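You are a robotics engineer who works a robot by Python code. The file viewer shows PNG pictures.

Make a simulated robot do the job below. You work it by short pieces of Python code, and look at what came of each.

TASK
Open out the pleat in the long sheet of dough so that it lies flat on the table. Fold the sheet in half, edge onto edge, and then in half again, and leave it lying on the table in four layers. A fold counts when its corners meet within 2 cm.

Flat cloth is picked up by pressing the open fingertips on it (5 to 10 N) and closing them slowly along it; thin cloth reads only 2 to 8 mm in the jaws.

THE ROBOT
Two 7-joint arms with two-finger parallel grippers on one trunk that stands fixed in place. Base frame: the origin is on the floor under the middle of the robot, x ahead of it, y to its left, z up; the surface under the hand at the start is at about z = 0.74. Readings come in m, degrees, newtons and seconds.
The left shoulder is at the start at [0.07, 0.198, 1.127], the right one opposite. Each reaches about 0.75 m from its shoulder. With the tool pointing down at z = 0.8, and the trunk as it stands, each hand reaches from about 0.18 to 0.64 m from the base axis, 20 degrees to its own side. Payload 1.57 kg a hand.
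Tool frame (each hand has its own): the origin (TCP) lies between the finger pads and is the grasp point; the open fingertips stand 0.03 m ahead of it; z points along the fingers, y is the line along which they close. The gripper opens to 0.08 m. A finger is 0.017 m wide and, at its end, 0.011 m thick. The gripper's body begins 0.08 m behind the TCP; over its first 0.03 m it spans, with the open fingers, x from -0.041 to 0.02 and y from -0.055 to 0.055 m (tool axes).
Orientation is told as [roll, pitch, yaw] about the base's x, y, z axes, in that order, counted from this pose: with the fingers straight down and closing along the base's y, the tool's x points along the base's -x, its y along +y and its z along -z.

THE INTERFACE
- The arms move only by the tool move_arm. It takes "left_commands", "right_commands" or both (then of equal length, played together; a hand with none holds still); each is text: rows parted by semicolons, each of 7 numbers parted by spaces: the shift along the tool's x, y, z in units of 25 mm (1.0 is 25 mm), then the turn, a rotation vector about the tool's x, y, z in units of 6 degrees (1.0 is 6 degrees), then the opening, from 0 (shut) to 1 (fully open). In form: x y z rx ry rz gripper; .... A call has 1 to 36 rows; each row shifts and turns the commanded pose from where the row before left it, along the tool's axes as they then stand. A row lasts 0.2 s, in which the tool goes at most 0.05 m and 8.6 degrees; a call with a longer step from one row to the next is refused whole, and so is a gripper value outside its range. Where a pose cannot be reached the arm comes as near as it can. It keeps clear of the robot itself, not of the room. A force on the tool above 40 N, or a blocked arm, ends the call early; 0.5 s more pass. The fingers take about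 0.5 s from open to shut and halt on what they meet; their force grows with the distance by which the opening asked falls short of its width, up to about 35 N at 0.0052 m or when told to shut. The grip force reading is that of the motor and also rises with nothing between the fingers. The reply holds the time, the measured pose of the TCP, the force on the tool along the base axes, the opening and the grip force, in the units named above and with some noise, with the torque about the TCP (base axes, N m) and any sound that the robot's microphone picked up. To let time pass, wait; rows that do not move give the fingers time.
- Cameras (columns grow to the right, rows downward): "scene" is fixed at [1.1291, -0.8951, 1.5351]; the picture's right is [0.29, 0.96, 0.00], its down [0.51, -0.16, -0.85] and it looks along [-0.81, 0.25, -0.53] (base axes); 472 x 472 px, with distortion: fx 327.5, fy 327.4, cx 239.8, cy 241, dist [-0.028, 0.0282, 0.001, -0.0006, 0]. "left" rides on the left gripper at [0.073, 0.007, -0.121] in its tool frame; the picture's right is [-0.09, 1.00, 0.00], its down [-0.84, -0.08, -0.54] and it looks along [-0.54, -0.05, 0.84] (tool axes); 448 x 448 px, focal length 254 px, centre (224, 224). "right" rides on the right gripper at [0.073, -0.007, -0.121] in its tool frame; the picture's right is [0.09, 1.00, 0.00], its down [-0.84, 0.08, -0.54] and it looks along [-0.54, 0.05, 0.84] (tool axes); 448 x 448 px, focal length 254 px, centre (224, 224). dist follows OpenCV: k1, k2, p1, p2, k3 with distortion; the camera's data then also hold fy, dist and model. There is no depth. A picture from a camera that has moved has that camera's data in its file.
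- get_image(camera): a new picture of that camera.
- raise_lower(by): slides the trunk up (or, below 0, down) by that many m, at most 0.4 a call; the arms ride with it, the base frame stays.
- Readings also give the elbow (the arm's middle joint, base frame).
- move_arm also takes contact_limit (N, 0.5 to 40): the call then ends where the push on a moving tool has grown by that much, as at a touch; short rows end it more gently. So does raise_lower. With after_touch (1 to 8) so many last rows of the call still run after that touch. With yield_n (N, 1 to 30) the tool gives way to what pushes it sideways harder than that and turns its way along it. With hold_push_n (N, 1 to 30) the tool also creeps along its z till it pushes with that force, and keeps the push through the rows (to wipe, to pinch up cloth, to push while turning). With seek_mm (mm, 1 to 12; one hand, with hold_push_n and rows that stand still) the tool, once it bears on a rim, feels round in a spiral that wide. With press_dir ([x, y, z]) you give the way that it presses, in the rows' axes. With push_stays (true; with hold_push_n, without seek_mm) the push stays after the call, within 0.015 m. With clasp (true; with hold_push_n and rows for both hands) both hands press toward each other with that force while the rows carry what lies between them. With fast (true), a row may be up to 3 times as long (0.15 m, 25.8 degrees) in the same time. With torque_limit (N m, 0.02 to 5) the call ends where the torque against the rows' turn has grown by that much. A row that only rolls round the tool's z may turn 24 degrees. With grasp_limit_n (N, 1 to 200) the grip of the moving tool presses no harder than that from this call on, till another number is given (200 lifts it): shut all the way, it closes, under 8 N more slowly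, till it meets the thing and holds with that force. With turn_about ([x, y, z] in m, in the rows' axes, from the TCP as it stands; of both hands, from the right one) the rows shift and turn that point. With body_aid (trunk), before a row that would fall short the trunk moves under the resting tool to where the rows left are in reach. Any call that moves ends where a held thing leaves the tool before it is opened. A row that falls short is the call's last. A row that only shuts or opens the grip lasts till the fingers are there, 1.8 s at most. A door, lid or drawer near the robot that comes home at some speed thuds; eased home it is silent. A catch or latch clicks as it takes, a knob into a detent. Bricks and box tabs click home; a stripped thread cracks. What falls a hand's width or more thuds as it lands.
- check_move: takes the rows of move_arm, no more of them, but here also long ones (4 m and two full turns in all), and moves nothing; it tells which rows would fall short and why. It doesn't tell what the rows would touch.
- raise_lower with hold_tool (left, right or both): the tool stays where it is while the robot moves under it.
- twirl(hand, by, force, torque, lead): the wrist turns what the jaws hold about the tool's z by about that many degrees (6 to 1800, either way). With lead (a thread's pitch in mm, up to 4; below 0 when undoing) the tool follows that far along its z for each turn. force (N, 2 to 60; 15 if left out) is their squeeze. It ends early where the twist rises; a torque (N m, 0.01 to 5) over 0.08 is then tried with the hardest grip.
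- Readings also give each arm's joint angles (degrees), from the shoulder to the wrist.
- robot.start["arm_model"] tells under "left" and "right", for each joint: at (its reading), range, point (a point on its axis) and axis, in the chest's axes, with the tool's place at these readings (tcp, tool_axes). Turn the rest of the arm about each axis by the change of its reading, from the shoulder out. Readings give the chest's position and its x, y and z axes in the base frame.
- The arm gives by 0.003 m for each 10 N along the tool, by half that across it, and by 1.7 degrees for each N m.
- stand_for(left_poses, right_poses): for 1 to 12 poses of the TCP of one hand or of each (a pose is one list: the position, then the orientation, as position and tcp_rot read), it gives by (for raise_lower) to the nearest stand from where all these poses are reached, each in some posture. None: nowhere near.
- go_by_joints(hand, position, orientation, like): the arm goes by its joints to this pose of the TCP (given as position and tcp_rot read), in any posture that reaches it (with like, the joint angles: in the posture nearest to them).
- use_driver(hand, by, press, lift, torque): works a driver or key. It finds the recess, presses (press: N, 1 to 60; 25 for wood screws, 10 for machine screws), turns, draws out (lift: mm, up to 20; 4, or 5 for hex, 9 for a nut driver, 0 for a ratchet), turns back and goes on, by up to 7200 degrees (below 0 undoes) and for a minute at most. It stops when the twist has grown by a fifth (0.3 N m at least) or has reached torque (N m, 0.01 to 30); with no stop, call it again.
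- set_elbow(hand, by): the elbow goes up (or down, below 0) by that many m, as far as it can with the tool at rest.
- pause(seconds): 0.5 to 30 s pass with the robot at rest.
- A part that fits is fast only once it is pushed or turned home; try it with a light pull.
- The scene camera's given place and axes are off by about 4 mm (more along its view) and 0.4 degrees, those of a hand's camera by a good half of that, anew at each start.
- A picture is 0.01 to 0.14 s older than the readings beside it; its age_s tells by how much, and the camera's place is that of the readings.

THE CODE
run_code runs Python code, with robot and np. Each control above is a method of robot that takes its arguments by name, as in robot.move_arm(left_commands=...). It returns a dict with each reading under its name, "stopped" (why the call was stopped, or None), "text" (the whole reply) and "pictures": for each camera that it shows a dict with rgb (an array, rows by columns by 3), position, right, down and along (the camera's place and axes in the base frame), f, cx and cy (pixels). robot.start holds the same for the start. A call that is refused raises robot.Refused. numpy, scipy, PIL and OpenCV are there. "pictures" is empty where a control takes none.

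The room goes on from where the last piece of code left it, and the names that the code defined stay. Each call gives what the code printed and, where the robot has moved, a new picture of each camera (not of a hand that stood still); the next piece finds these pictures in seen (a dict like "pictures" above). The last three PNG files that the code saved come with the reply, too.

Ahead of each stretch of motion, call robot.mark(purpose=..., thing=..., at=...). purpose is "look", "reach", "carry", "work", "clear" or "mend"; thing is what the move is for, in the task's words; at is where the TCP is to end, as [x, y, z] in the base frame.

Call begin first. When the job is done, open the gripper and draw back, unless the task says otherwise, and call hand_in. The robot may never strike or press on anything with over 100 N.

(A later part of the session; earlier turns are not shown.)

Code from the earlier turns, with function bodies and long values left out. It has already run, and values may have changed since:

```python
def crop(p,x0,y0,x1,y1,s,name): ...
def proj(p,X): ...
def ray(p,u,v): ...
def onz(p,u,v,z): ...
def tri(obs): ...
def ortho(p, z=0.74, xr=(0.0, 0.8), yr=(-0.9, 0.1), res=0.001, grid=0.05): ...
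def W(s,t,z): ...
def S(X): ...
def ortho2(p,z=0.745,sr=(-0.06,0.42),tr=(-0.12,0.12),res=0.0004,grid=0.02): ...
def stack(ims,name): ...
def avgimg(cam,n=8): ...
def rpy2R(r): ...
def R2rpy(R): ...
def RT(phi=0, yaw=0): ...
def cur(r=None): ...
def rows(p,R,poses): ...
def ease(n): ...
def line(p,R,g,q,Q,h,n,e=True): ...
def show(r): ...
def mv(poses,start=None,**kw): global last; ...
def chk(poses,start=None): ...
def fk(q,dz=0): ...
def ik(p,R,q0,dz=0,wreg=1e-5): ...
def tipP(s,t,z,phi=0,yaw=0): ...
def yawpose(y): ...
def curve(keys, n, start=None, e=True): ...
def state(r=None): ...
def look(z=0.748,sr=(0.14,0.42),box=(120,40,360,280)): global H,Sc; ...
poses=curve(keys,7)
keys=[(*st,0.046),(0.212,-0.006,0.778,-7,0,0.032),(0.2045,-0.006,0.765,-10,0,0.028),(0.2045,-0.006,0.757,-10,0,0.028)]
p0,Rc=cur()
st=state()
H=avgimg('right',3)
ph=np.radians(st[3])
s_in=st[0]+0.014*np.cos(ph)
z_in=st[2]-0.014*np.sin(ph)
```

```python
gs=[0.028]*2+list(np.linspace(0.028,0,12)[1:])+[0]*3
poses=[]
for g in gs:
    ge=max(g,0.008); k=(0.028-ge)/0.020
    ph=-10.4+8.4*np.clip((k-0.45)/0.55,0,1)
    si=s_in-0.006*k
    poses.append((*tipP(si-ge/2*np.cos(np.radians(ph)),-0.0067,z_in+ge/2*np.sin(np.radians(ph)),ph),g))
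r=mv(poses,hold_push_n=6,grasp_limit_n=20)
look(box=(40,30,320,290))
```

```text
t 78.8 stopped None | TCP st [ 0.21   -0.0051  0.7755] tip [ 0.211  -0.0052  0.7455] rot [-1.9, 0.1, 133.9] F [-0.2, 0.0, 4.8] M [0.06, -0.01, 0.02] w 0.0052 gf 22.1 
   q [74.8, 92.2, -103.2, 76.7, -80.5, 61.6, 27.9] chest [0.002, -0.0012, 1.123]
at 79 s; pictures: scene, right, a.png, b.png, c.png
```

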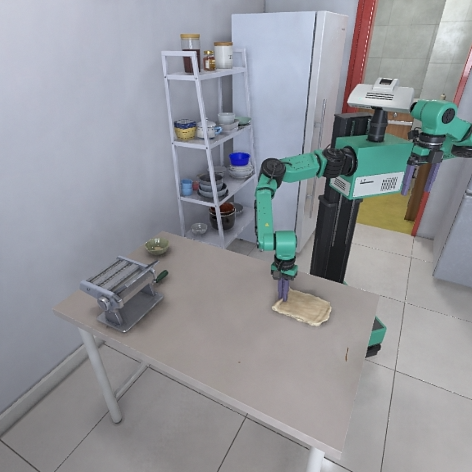

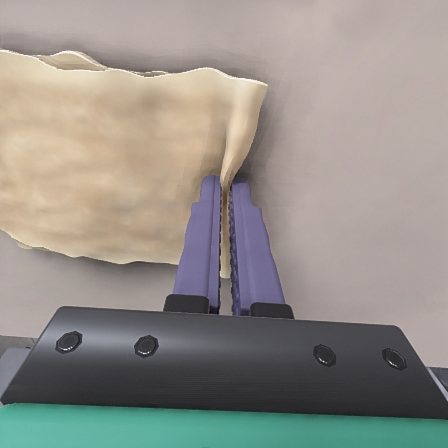

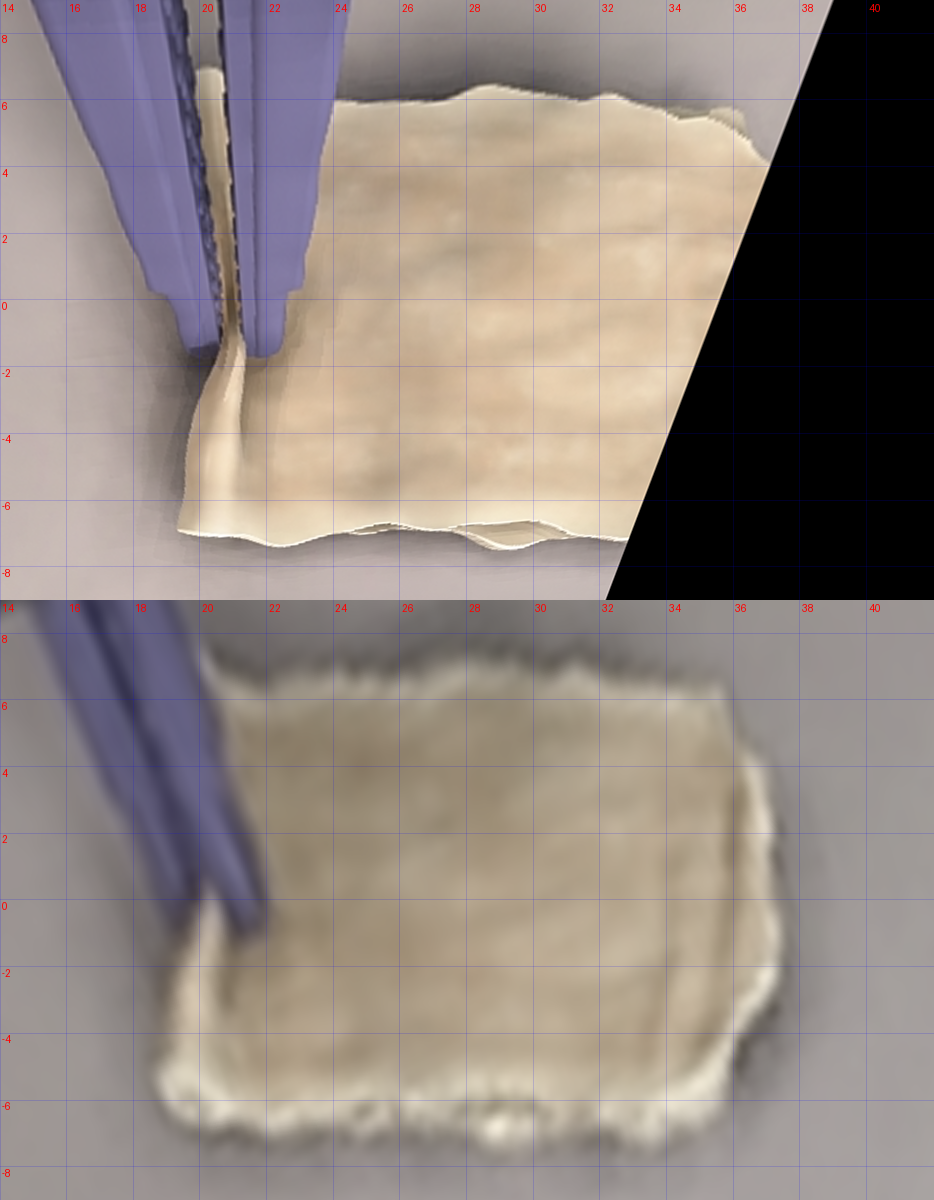

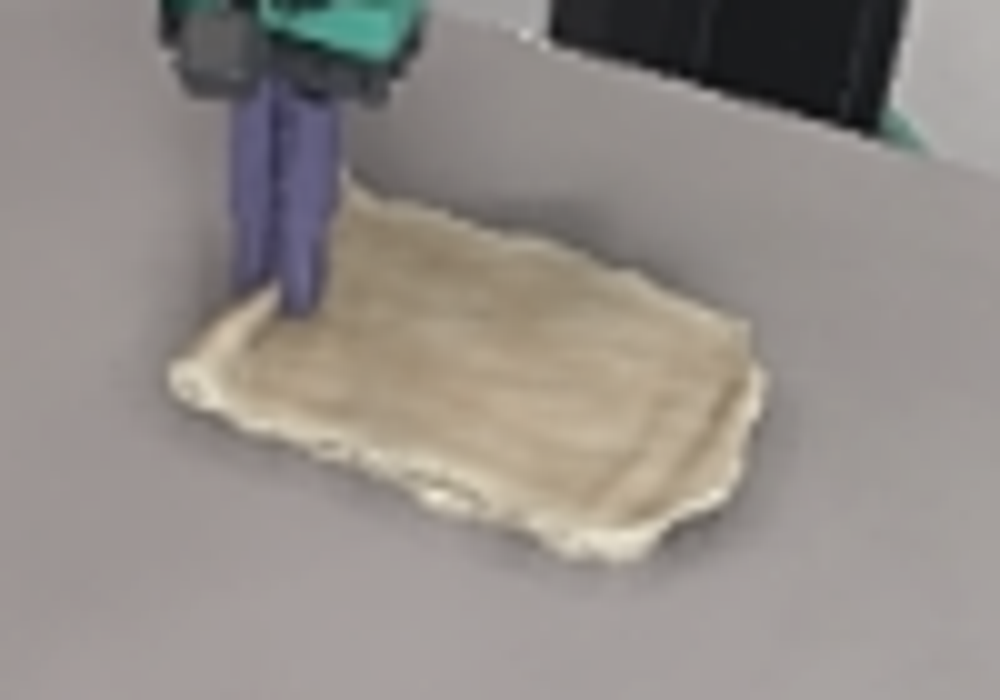

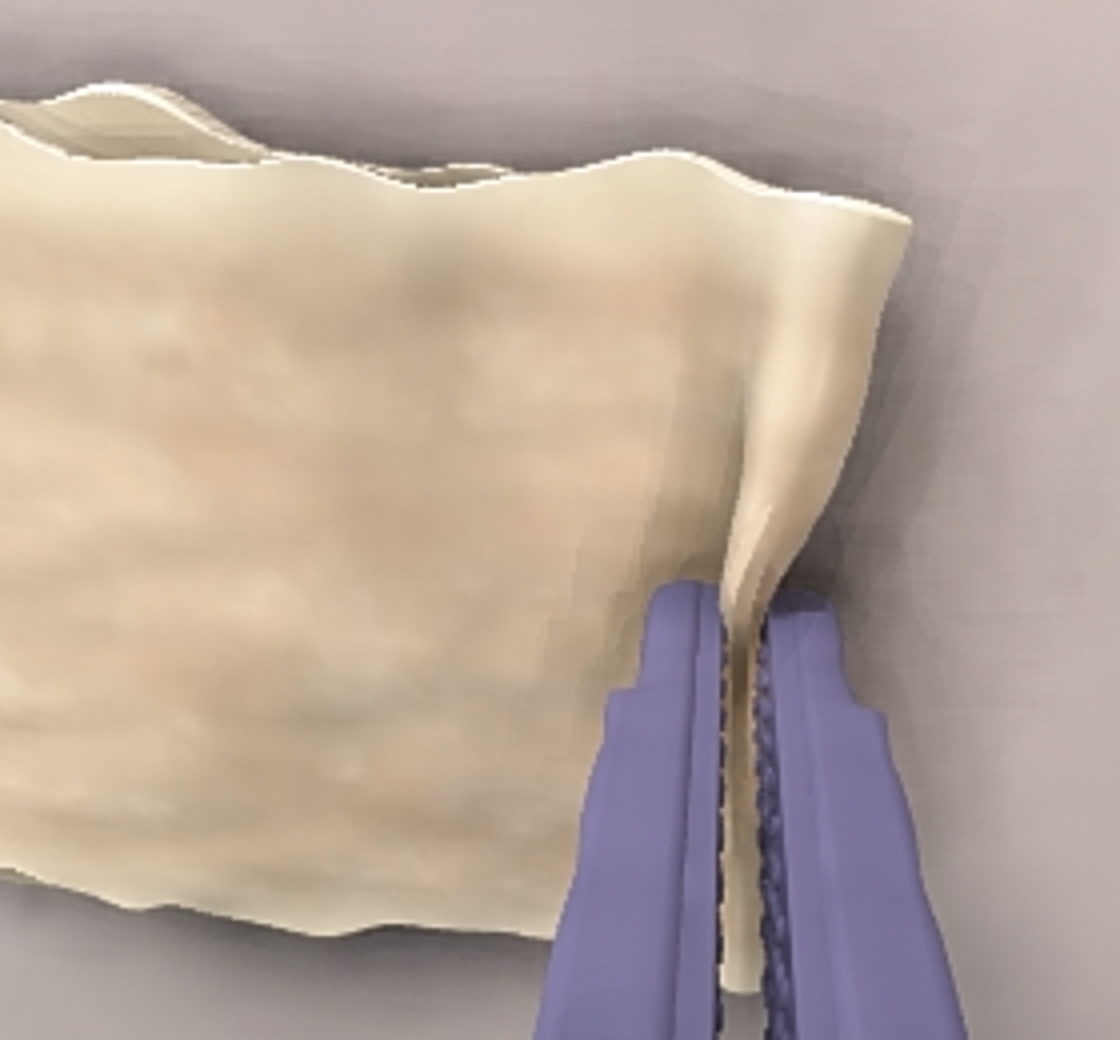

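```python
st=state()
Z=0.7455
robot.mark(purpose='work',thing='sheet of dough, second fold',at=[float(x) for x in tipP(0.358,-0.006,0.762,38)[0]])
keys=[(*st,0),(0.216,-0.0055,Z+0.014,0,0,0),(0.235,-0.006,Z+0.039,4,0,0),(0.262,-0.006,Z+0.060,11,0,0),(0.287,-0.006,Z+0.066,19,0,0),(0.316,-0.006,Z+0.054,28,0,0),(0.339,-0.006,Z+0.034,35,0,0)]
poses=curve(keys,24)
c=chk(poses+[(*tipP(0.362,-0.006,0.762,38),0)])
if 'every row' in c['text']:
    r=mv(poses)
    look(box=(100,30,340,290))
```

```text
every row is in reach
t 84.0 stopped None | TCP st [ 0.3569 -0.0071  0.8029] tip [ 0.3397 -0.0071  0.7783] rot [35.0, 0.0, 133.8] F [0.1, -0.4, -2.2] M [0.05, -0.06, -0.01] w 0.0041 gf 20.3 
   q [78.9, 42.1, -98.9, 45.0, -106.8, 99.5, 50.4] chest [0.0027, -0.0012, 1.123]
at 86 s; pictures: scene, right, a.png, b.png, c.png
```

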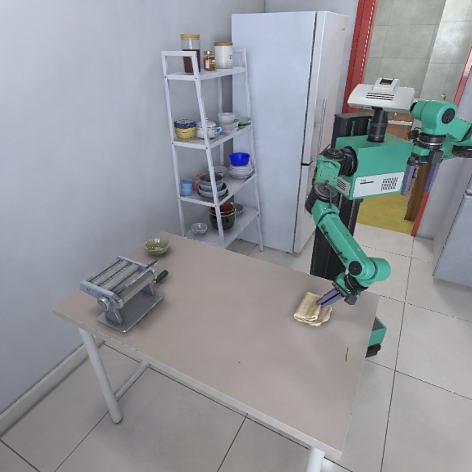

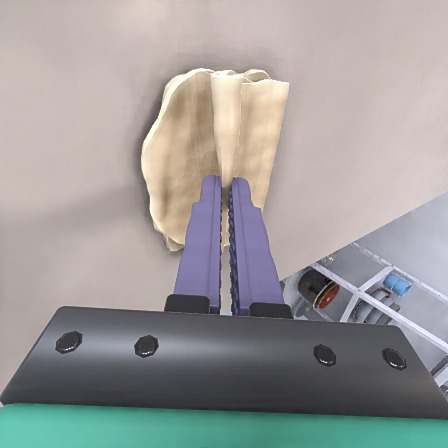

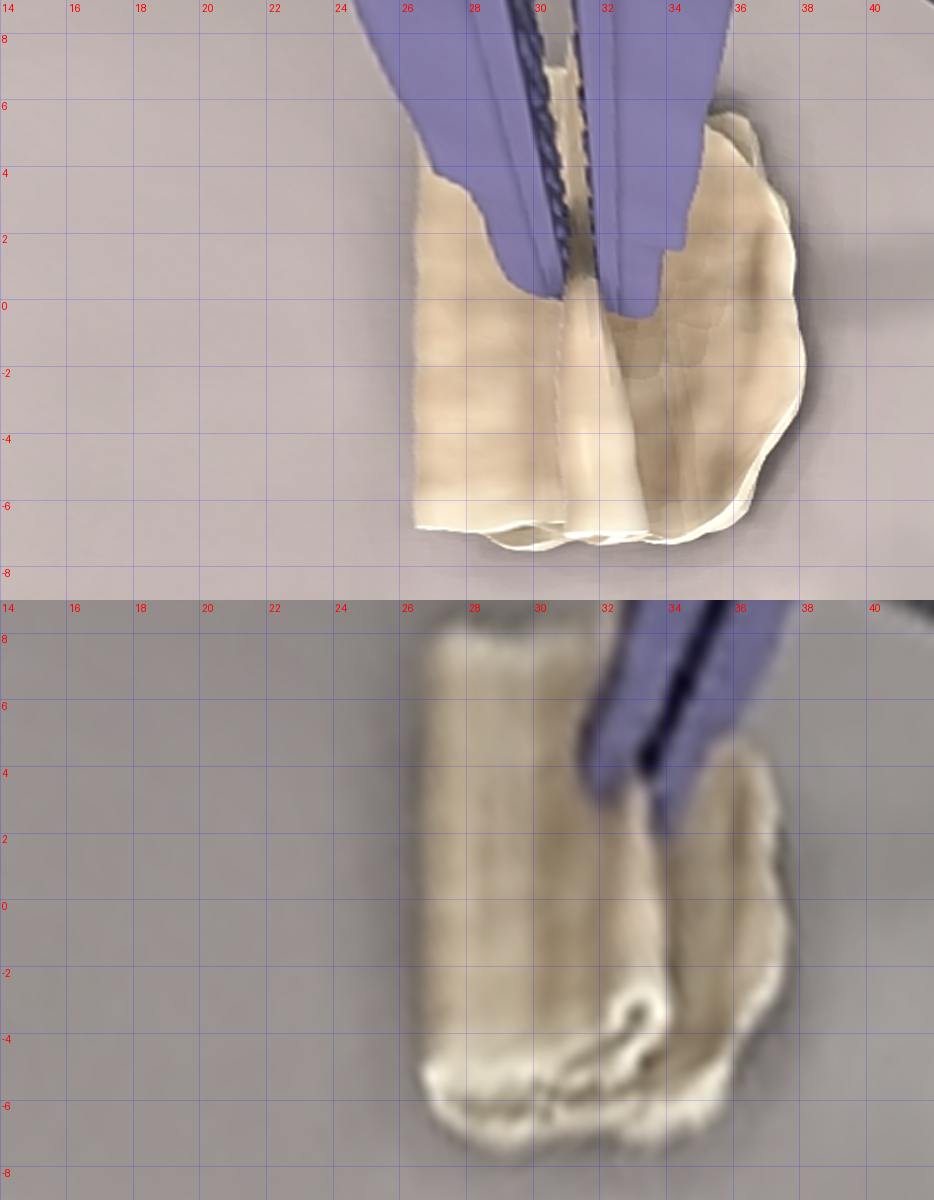

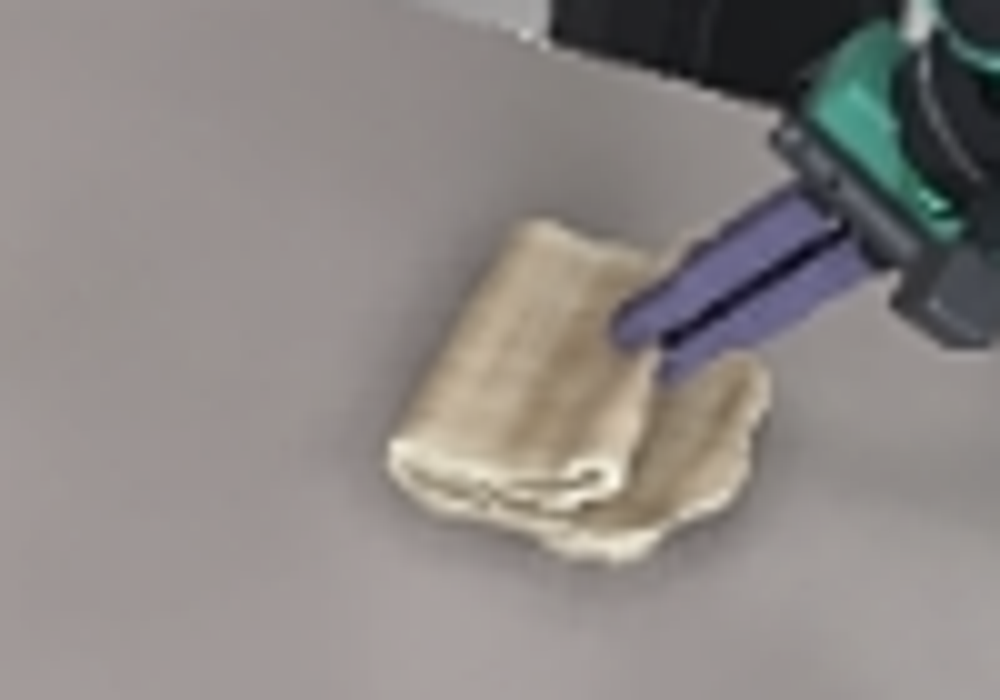

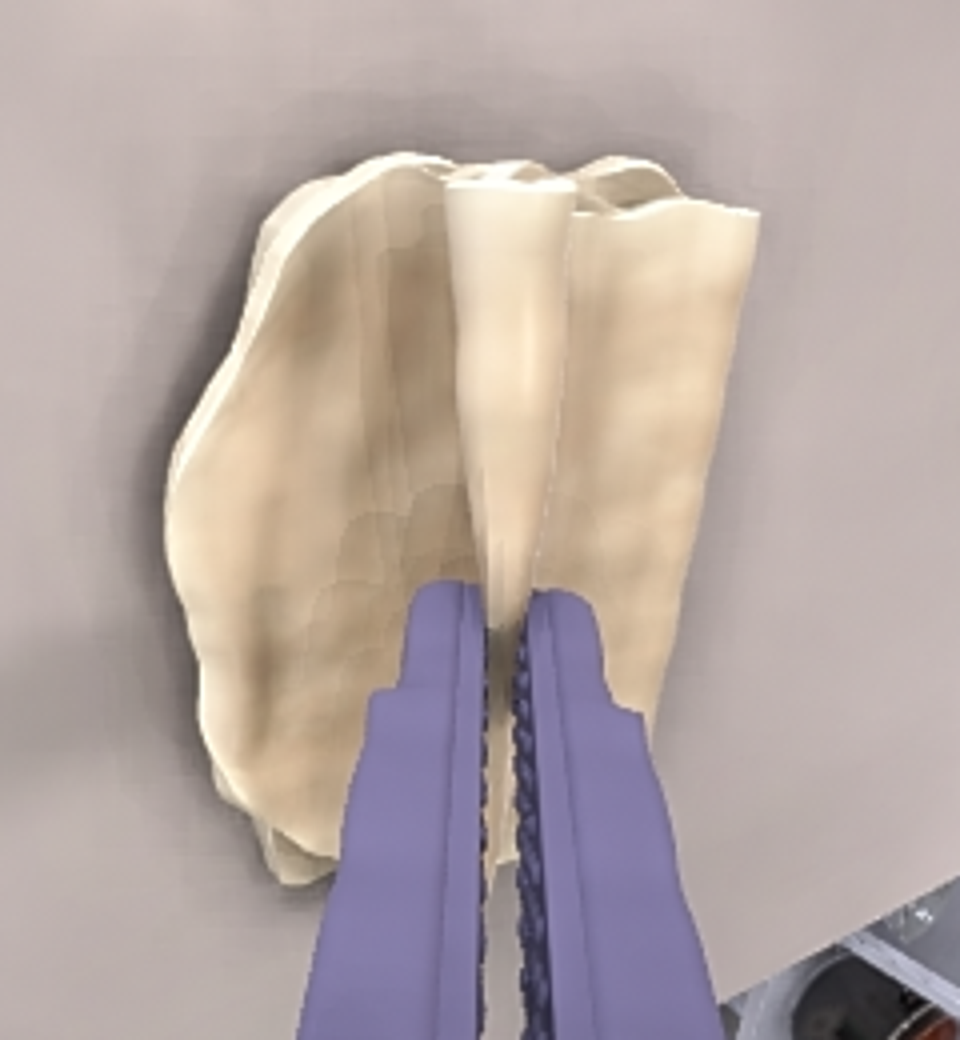

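```python
st=state()
keys=[(*st,0),(0.352,-0.0065,0.770,37,0,0),(0.361,-0.0065,0.7625,38,0,0)]
r=mv(curve(keys,7))
look(z=0.752,sr=(0.22,0.44),box=(100,30,340,290))
```

```text
t 87.9 stopped None | TCP st [ 0.3778 -0.0078  0.7864] tip [ 0.3593 -0.0079  0.7628] rot [38.1, 0.1, 134.2] F [-0.4, 0.4, 0.0] M [0.06, -0.05, 0.02] w 0.0041 gf 20.6 
   q [76.1, 30.2, -99.3, 28.5, -108.3, 98.7, 46.1] chest [0.0026, -0.0011, 1.123]
at 88 s; pictures: scene, right, a.png, b.png, c.png
```

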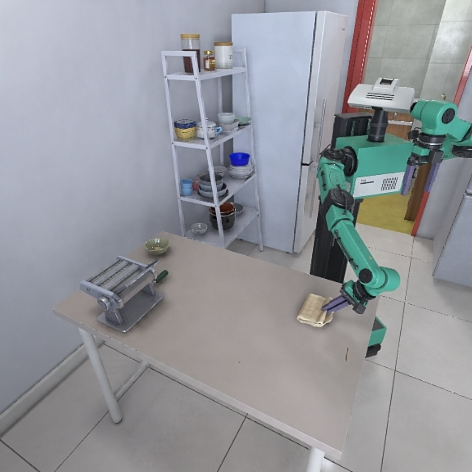

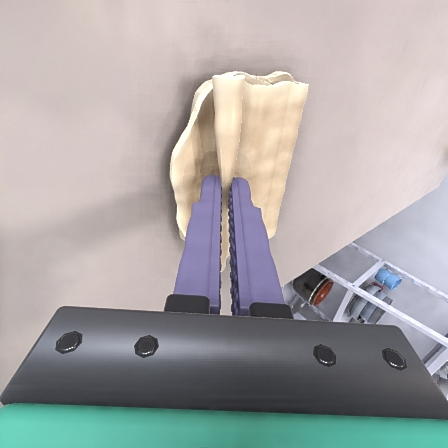

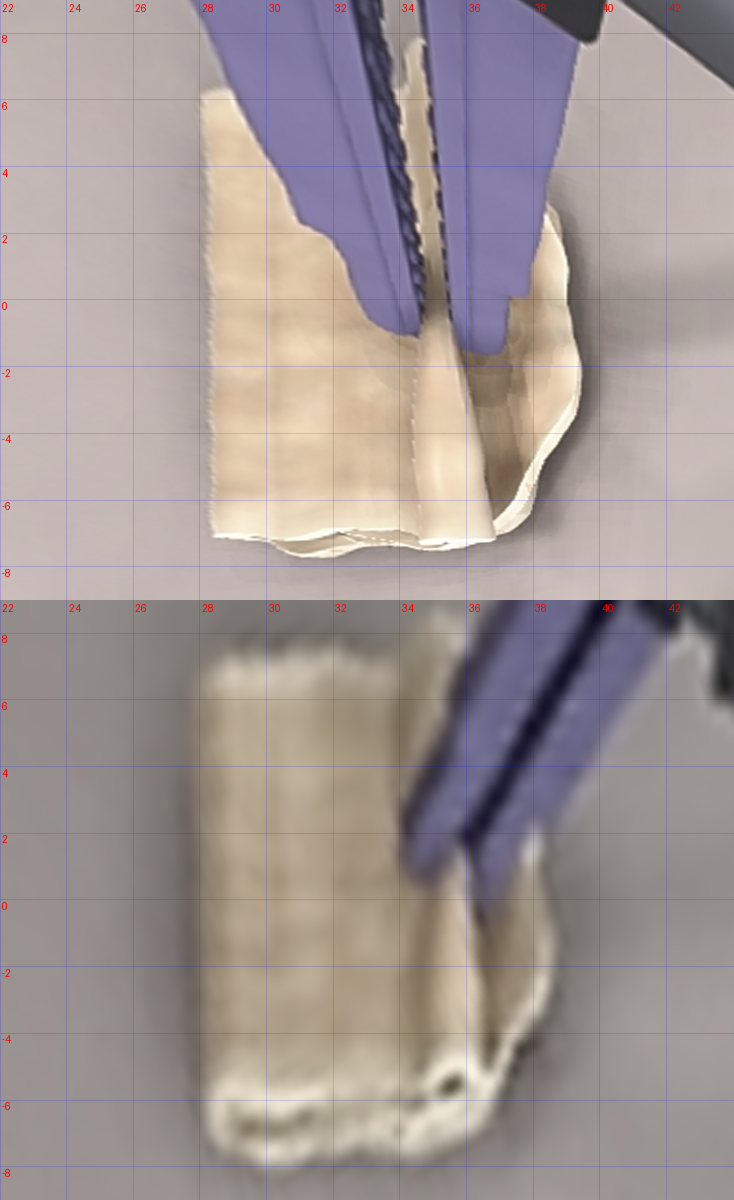

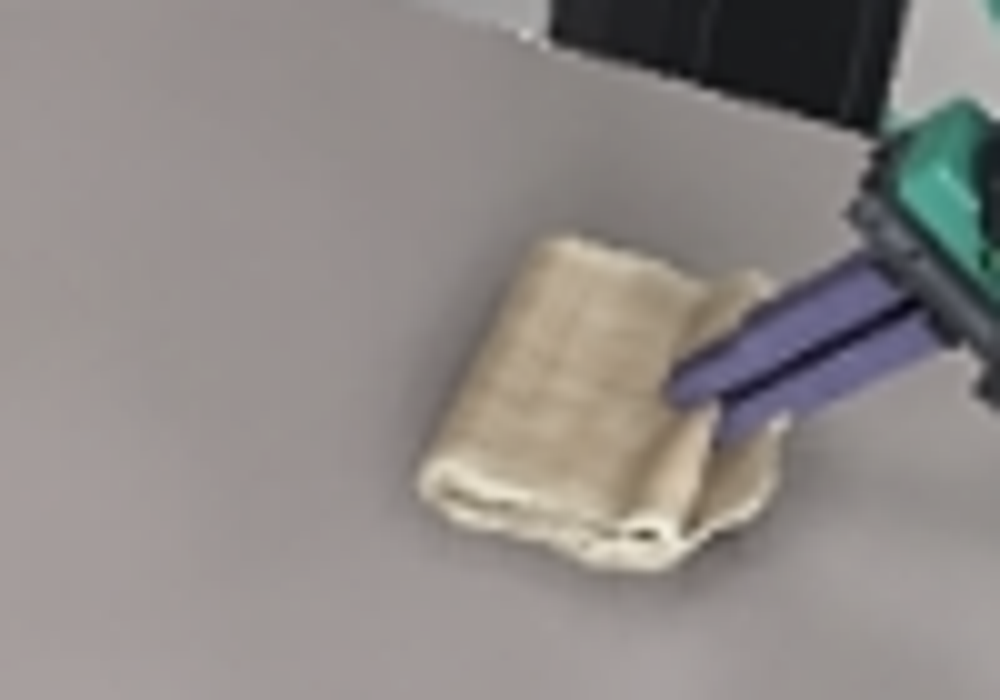

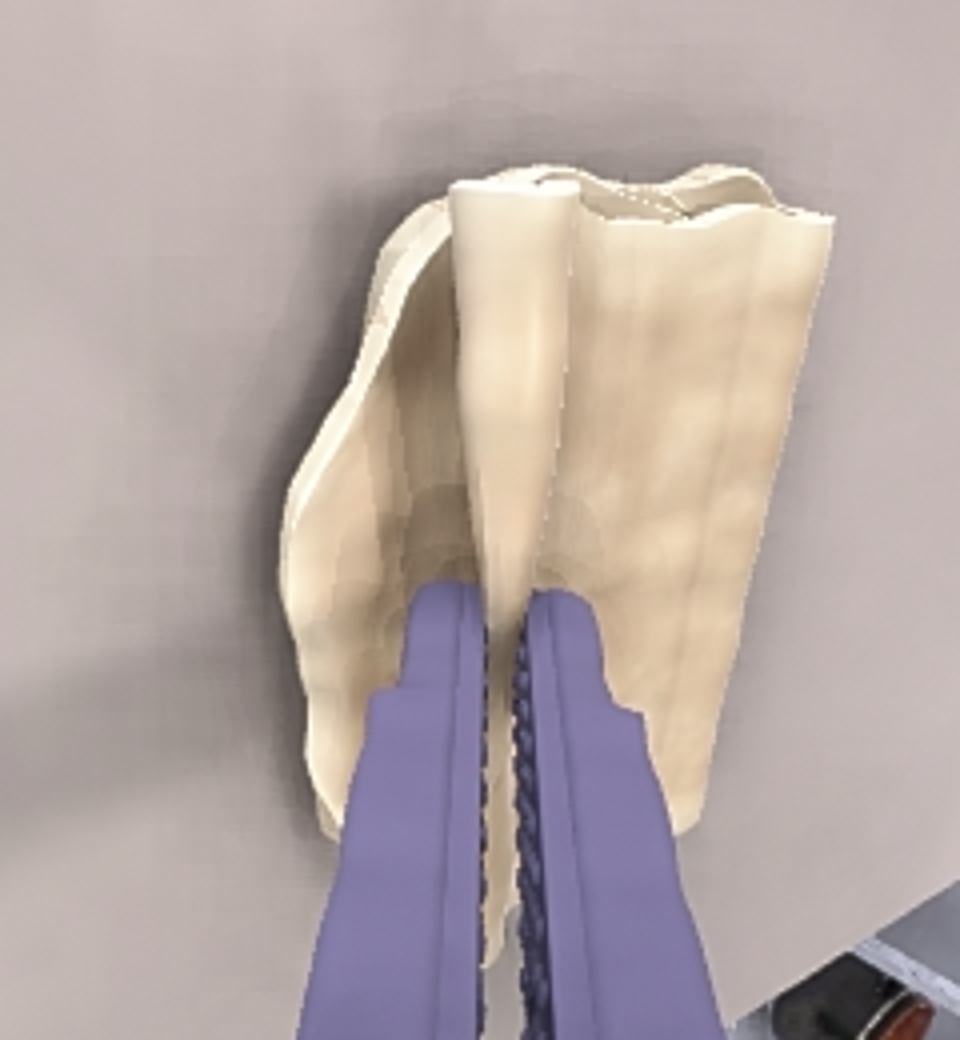

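```python
st=state()
robot.mark(purpose='mend',thing='sheet of dough, second fold',at=[float(x) for x in tipP(0.370,-0.007,0.762,38)[0]])
keys=[(*st,0),(0.352,-0.0075,Z+0.040,34,0,0),(0.338,-0.0075,Z+0.064,29,0,0),(0.319,-0.0075,Z+0.082,23,0,0)]
r=mv(curve(keys,12))
look(z=0.748,sr=(0.22,0.44),box=(100,30,340,290))
```

```text
t 90.9 stopped None | TCP st [ 0.3322 -0.0062  0.8533] tip [ 0.3204 -0.0061  0.8257] rot [23.1, -0.2, 134.1] F [-0.9, -0.6, -0.7] M [-0.02, 0.01, -0.03] w 0.0041 gf 20.6 
   q [84.9, 61.3, -94.5, 66.6, -103.0, 98.9, 51.3] chest [0.0025, -0.0016, 1.123]
at 91 s; pictures: scene, right, a.png, b.png, c.png
```

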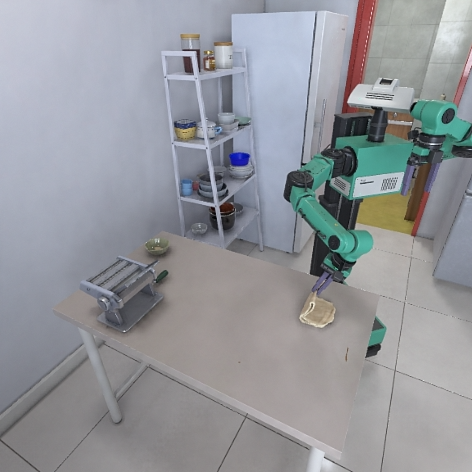

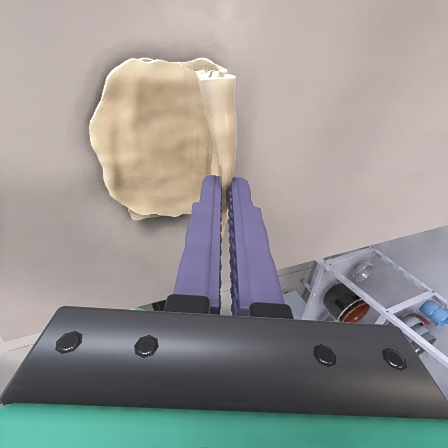

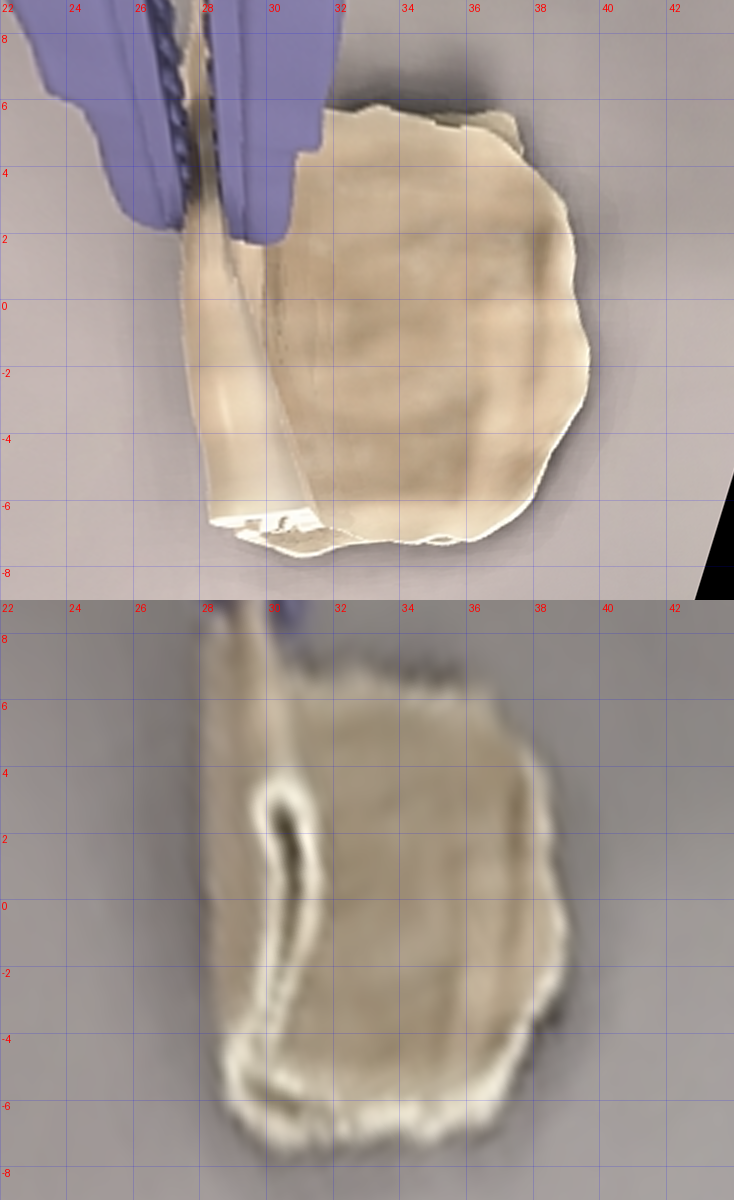

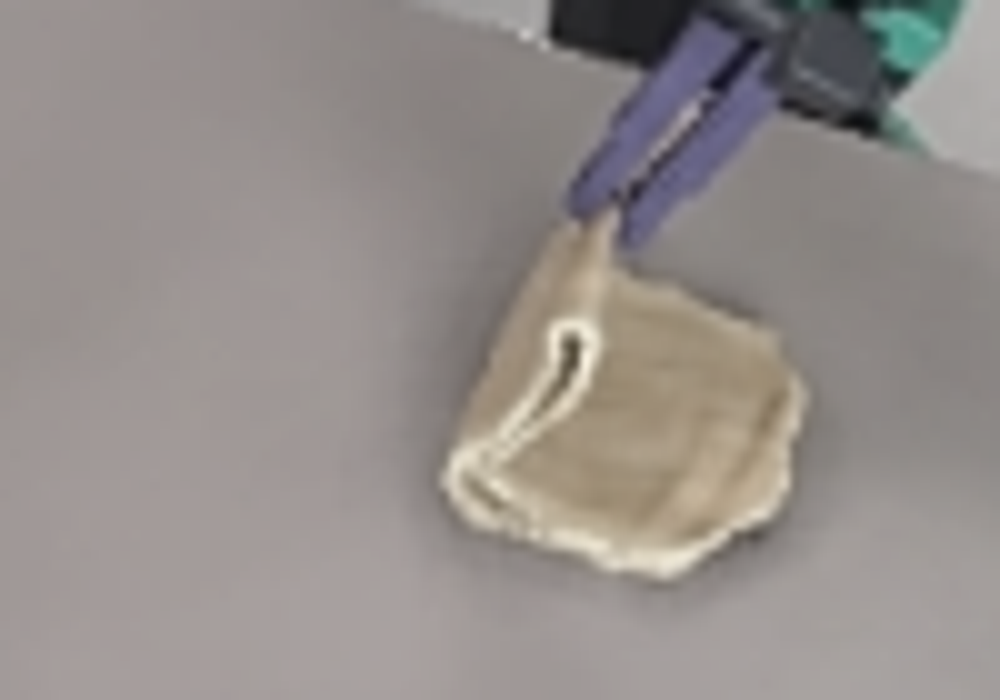

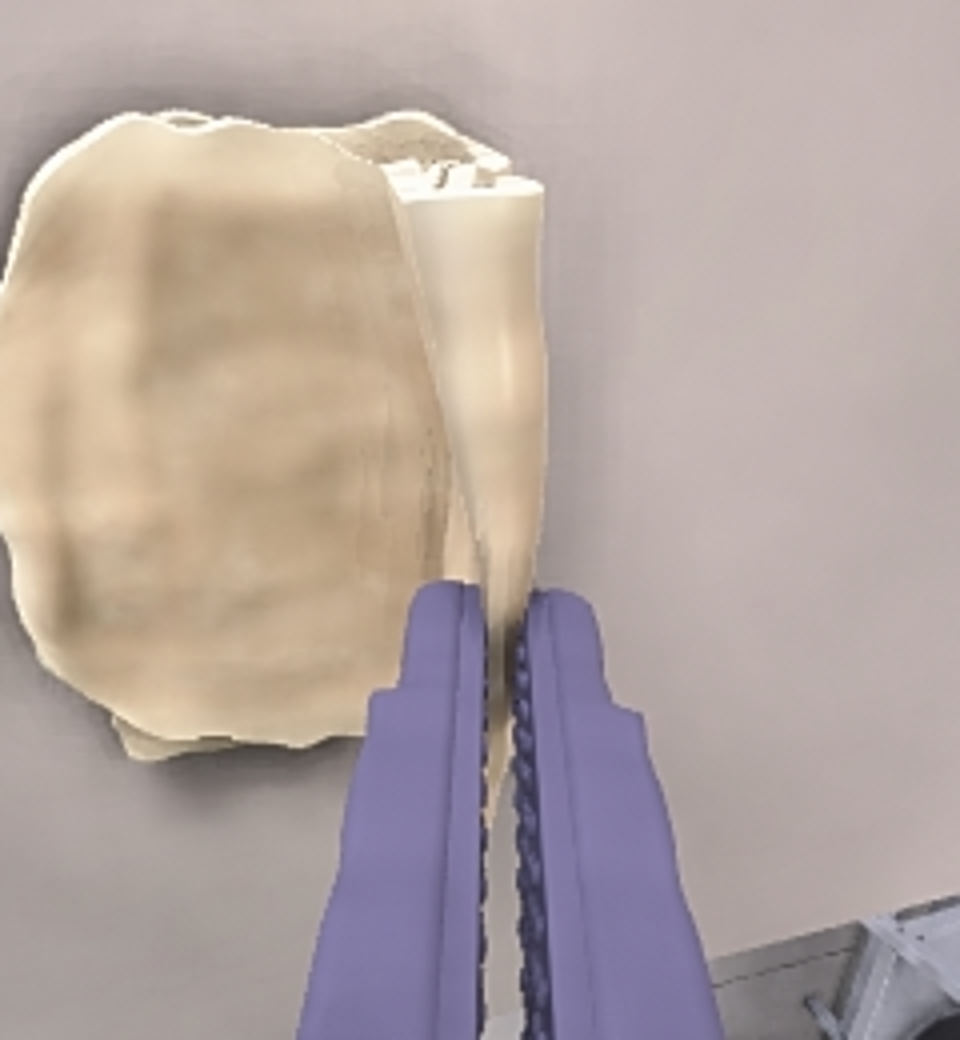

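```python
st=state()
robot.mark(purpose='work',thing='sheet of dough, second fold',at=[float(x) for x in tipP(0.373,-0.007,0.762,37)[0]])
keys=[(*st,0),(0.3385,-0.007,Z+0.0735,27,0,0),(0.353,-0.007,Z+0.061,31,0,0),(0.3635,-0.007,Z+0.045,34,0,0),(0.370,-0.007,Z+0.028,36,0,0),(0.3725,-0.007,Z+0.017,37,0,0)]
poses=curve(keys,20)
c=chk(poses)
if 'every row' in c['text']:
    r=mv(poses)
    look(z=0.752,sr=(0.22,0.44),box=(100,30,340,290))
```

```text
every row is in reach
t 95.2 stopped None | TCP st [ 0.3924 -0.0079  0.7881] tip [ 0.3744 -0.0078  0.7641] rot [36.9, -0.3, 134.0] F [-0.3, 0.1, -1.0] M [0.03, -0.08, -0.05] w 0.0041 gf 20.2 
   q [75.9, 26.5, -97.8, 22.8, -108.5, 98.5, 43.9] chest [0.0028, -0.0007, 1.123]
at 95 s; pictures: scene, right, a.png, b.png, c.png
```

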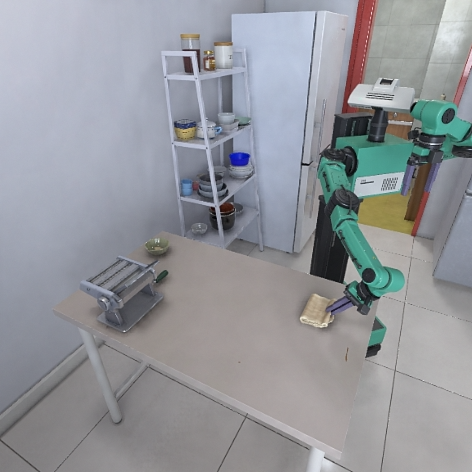

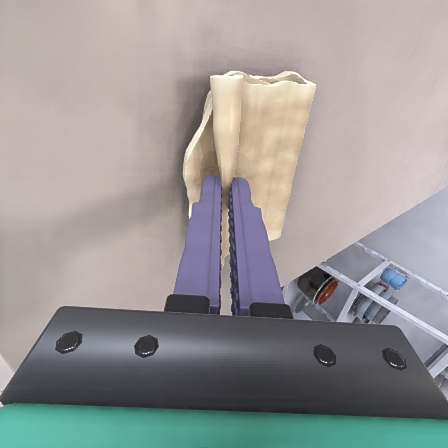

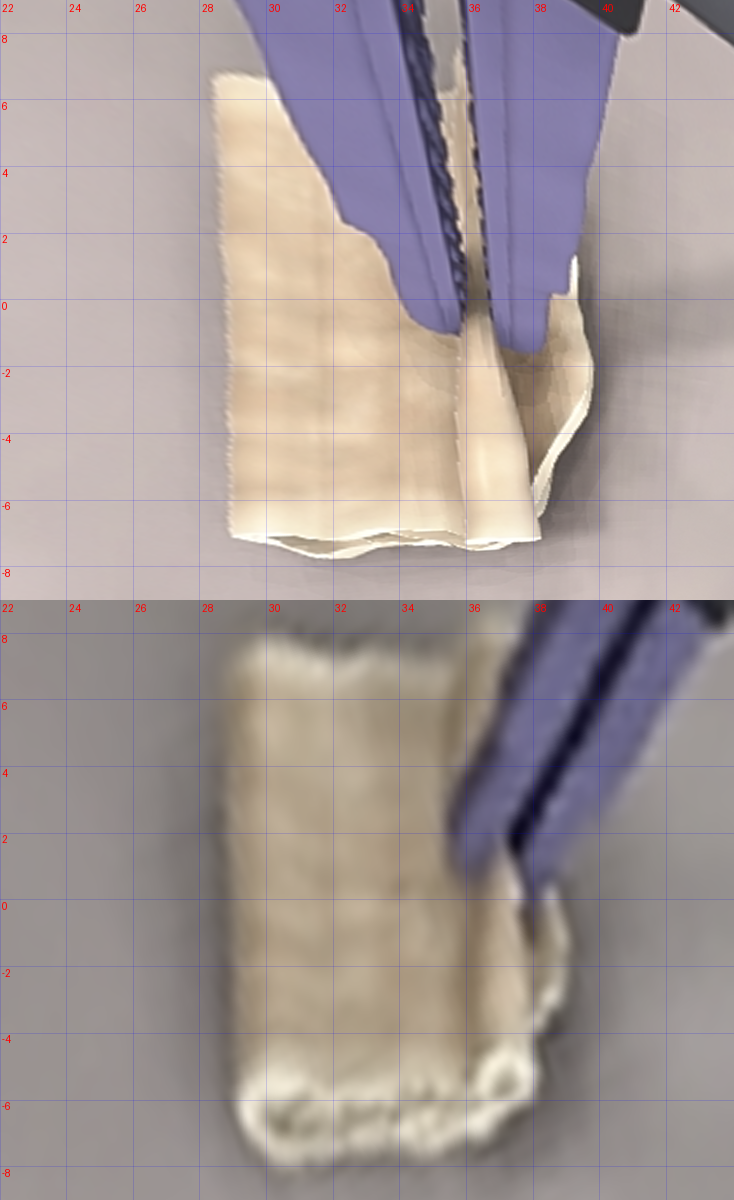

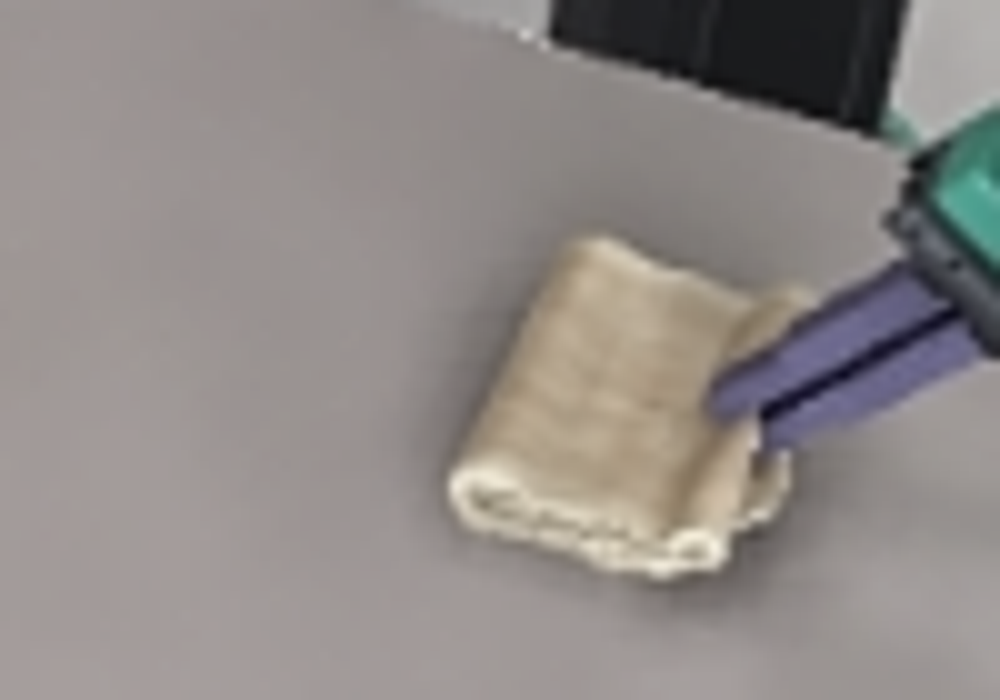

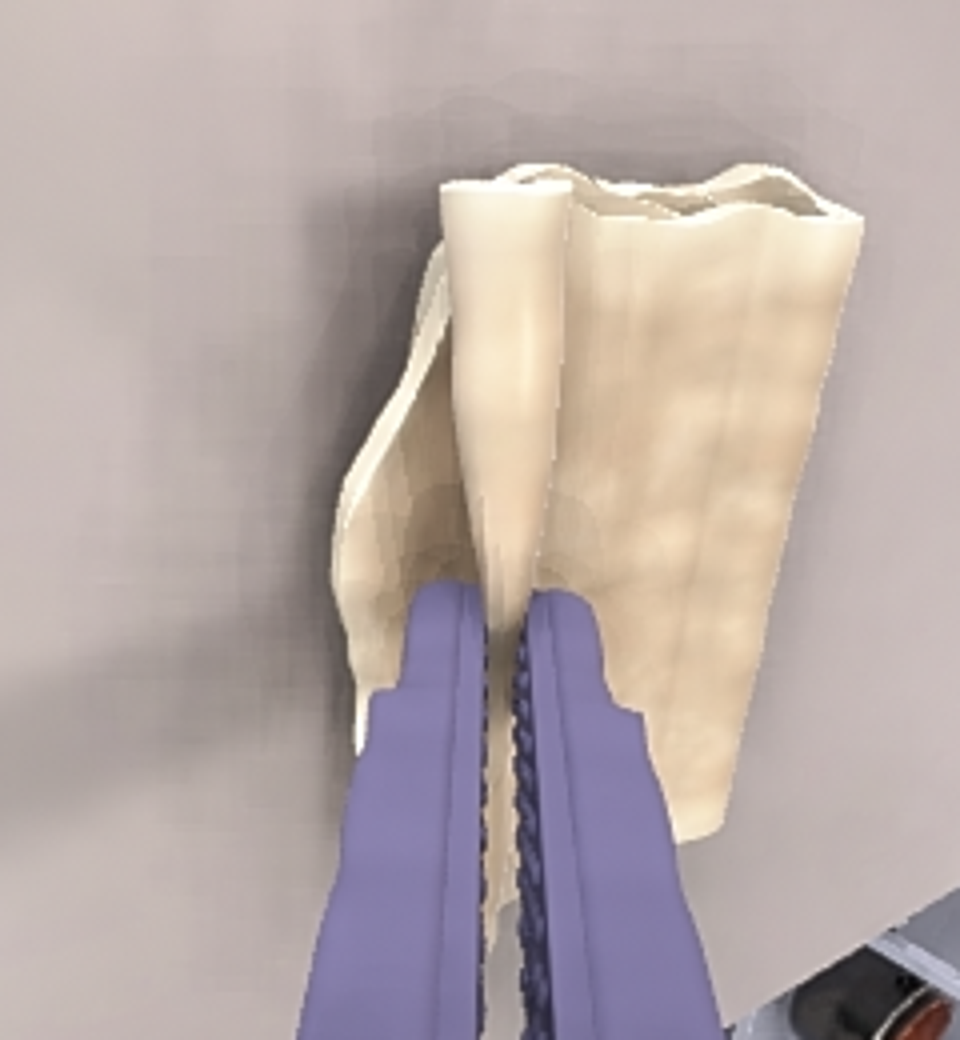

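```python
st=state()
poses=curve([(*st,0),(0.3715,-0.0075,0.7605,37,0,0)],3)
rel=[(*tipP(0.3715,-0.0075,0.7605,37),0.004),(*tipP(0.369,-0.0075,0.7625,37),0.012),(*tipP(0.366,-0.0075,0.7655,36),0.02)]
rel+=curve([(0.366,-0.0075,0.7655,36,0,0.02),(0.373,-0.0075,0.775,29,0,0.03),(0.375,-0.0075,0.787,14,0,0.036),(0.372,-0.0075,0.792,0,0,0.036)],9)
c=chk(poses+rel)
if 'every row' in c['text']:
    r=mv(poses)
    robot.mark(purpose='clear',thing='folded edge of the sheet of dough',at=[float(x) for x in tipP(0.372,-0.0075,0.792,0)[0]])
    r=mv(rel)
    look(z=0.752,sr=(0.22,0.44),box=(140,40,380,290))
```

```text
every row is in reach
t 96.1 stopped None | TCP st [ 0.3885 -0.0067  0.7838] tip [ 0.3705 -0.0068  0.7598] rot [36.9, 0.3, 134.0] F [1.1, -0.1, 0.4] M [0.06, -0.11, -0.02] w 0.0041 gf 20.4 
   q [75.7, 28.2, -98.1, 25.9, -108.5, 98.1, 45.8] chest [0.0027, -0.0009, 1.123]
t 99.5 stopped None | TCP st [ 0.3709 -0.0088  0.8207] tip [ 0.3707 -0.0089  0.7907] rot [0.3, 0.1, 134.1] F [-1.5, 0.2, -0.3] M [-0.02, 0.01, 0.03] w 0.0354 gf 0.1 
   q [74.5, 68.5, -86.4, 70.6, -92.0, 77.9, 48.2] chest [0.0033, -0.0012, 1.1239]
at 100 s; pictures: scene, right, a.png, b.png, c.png
```

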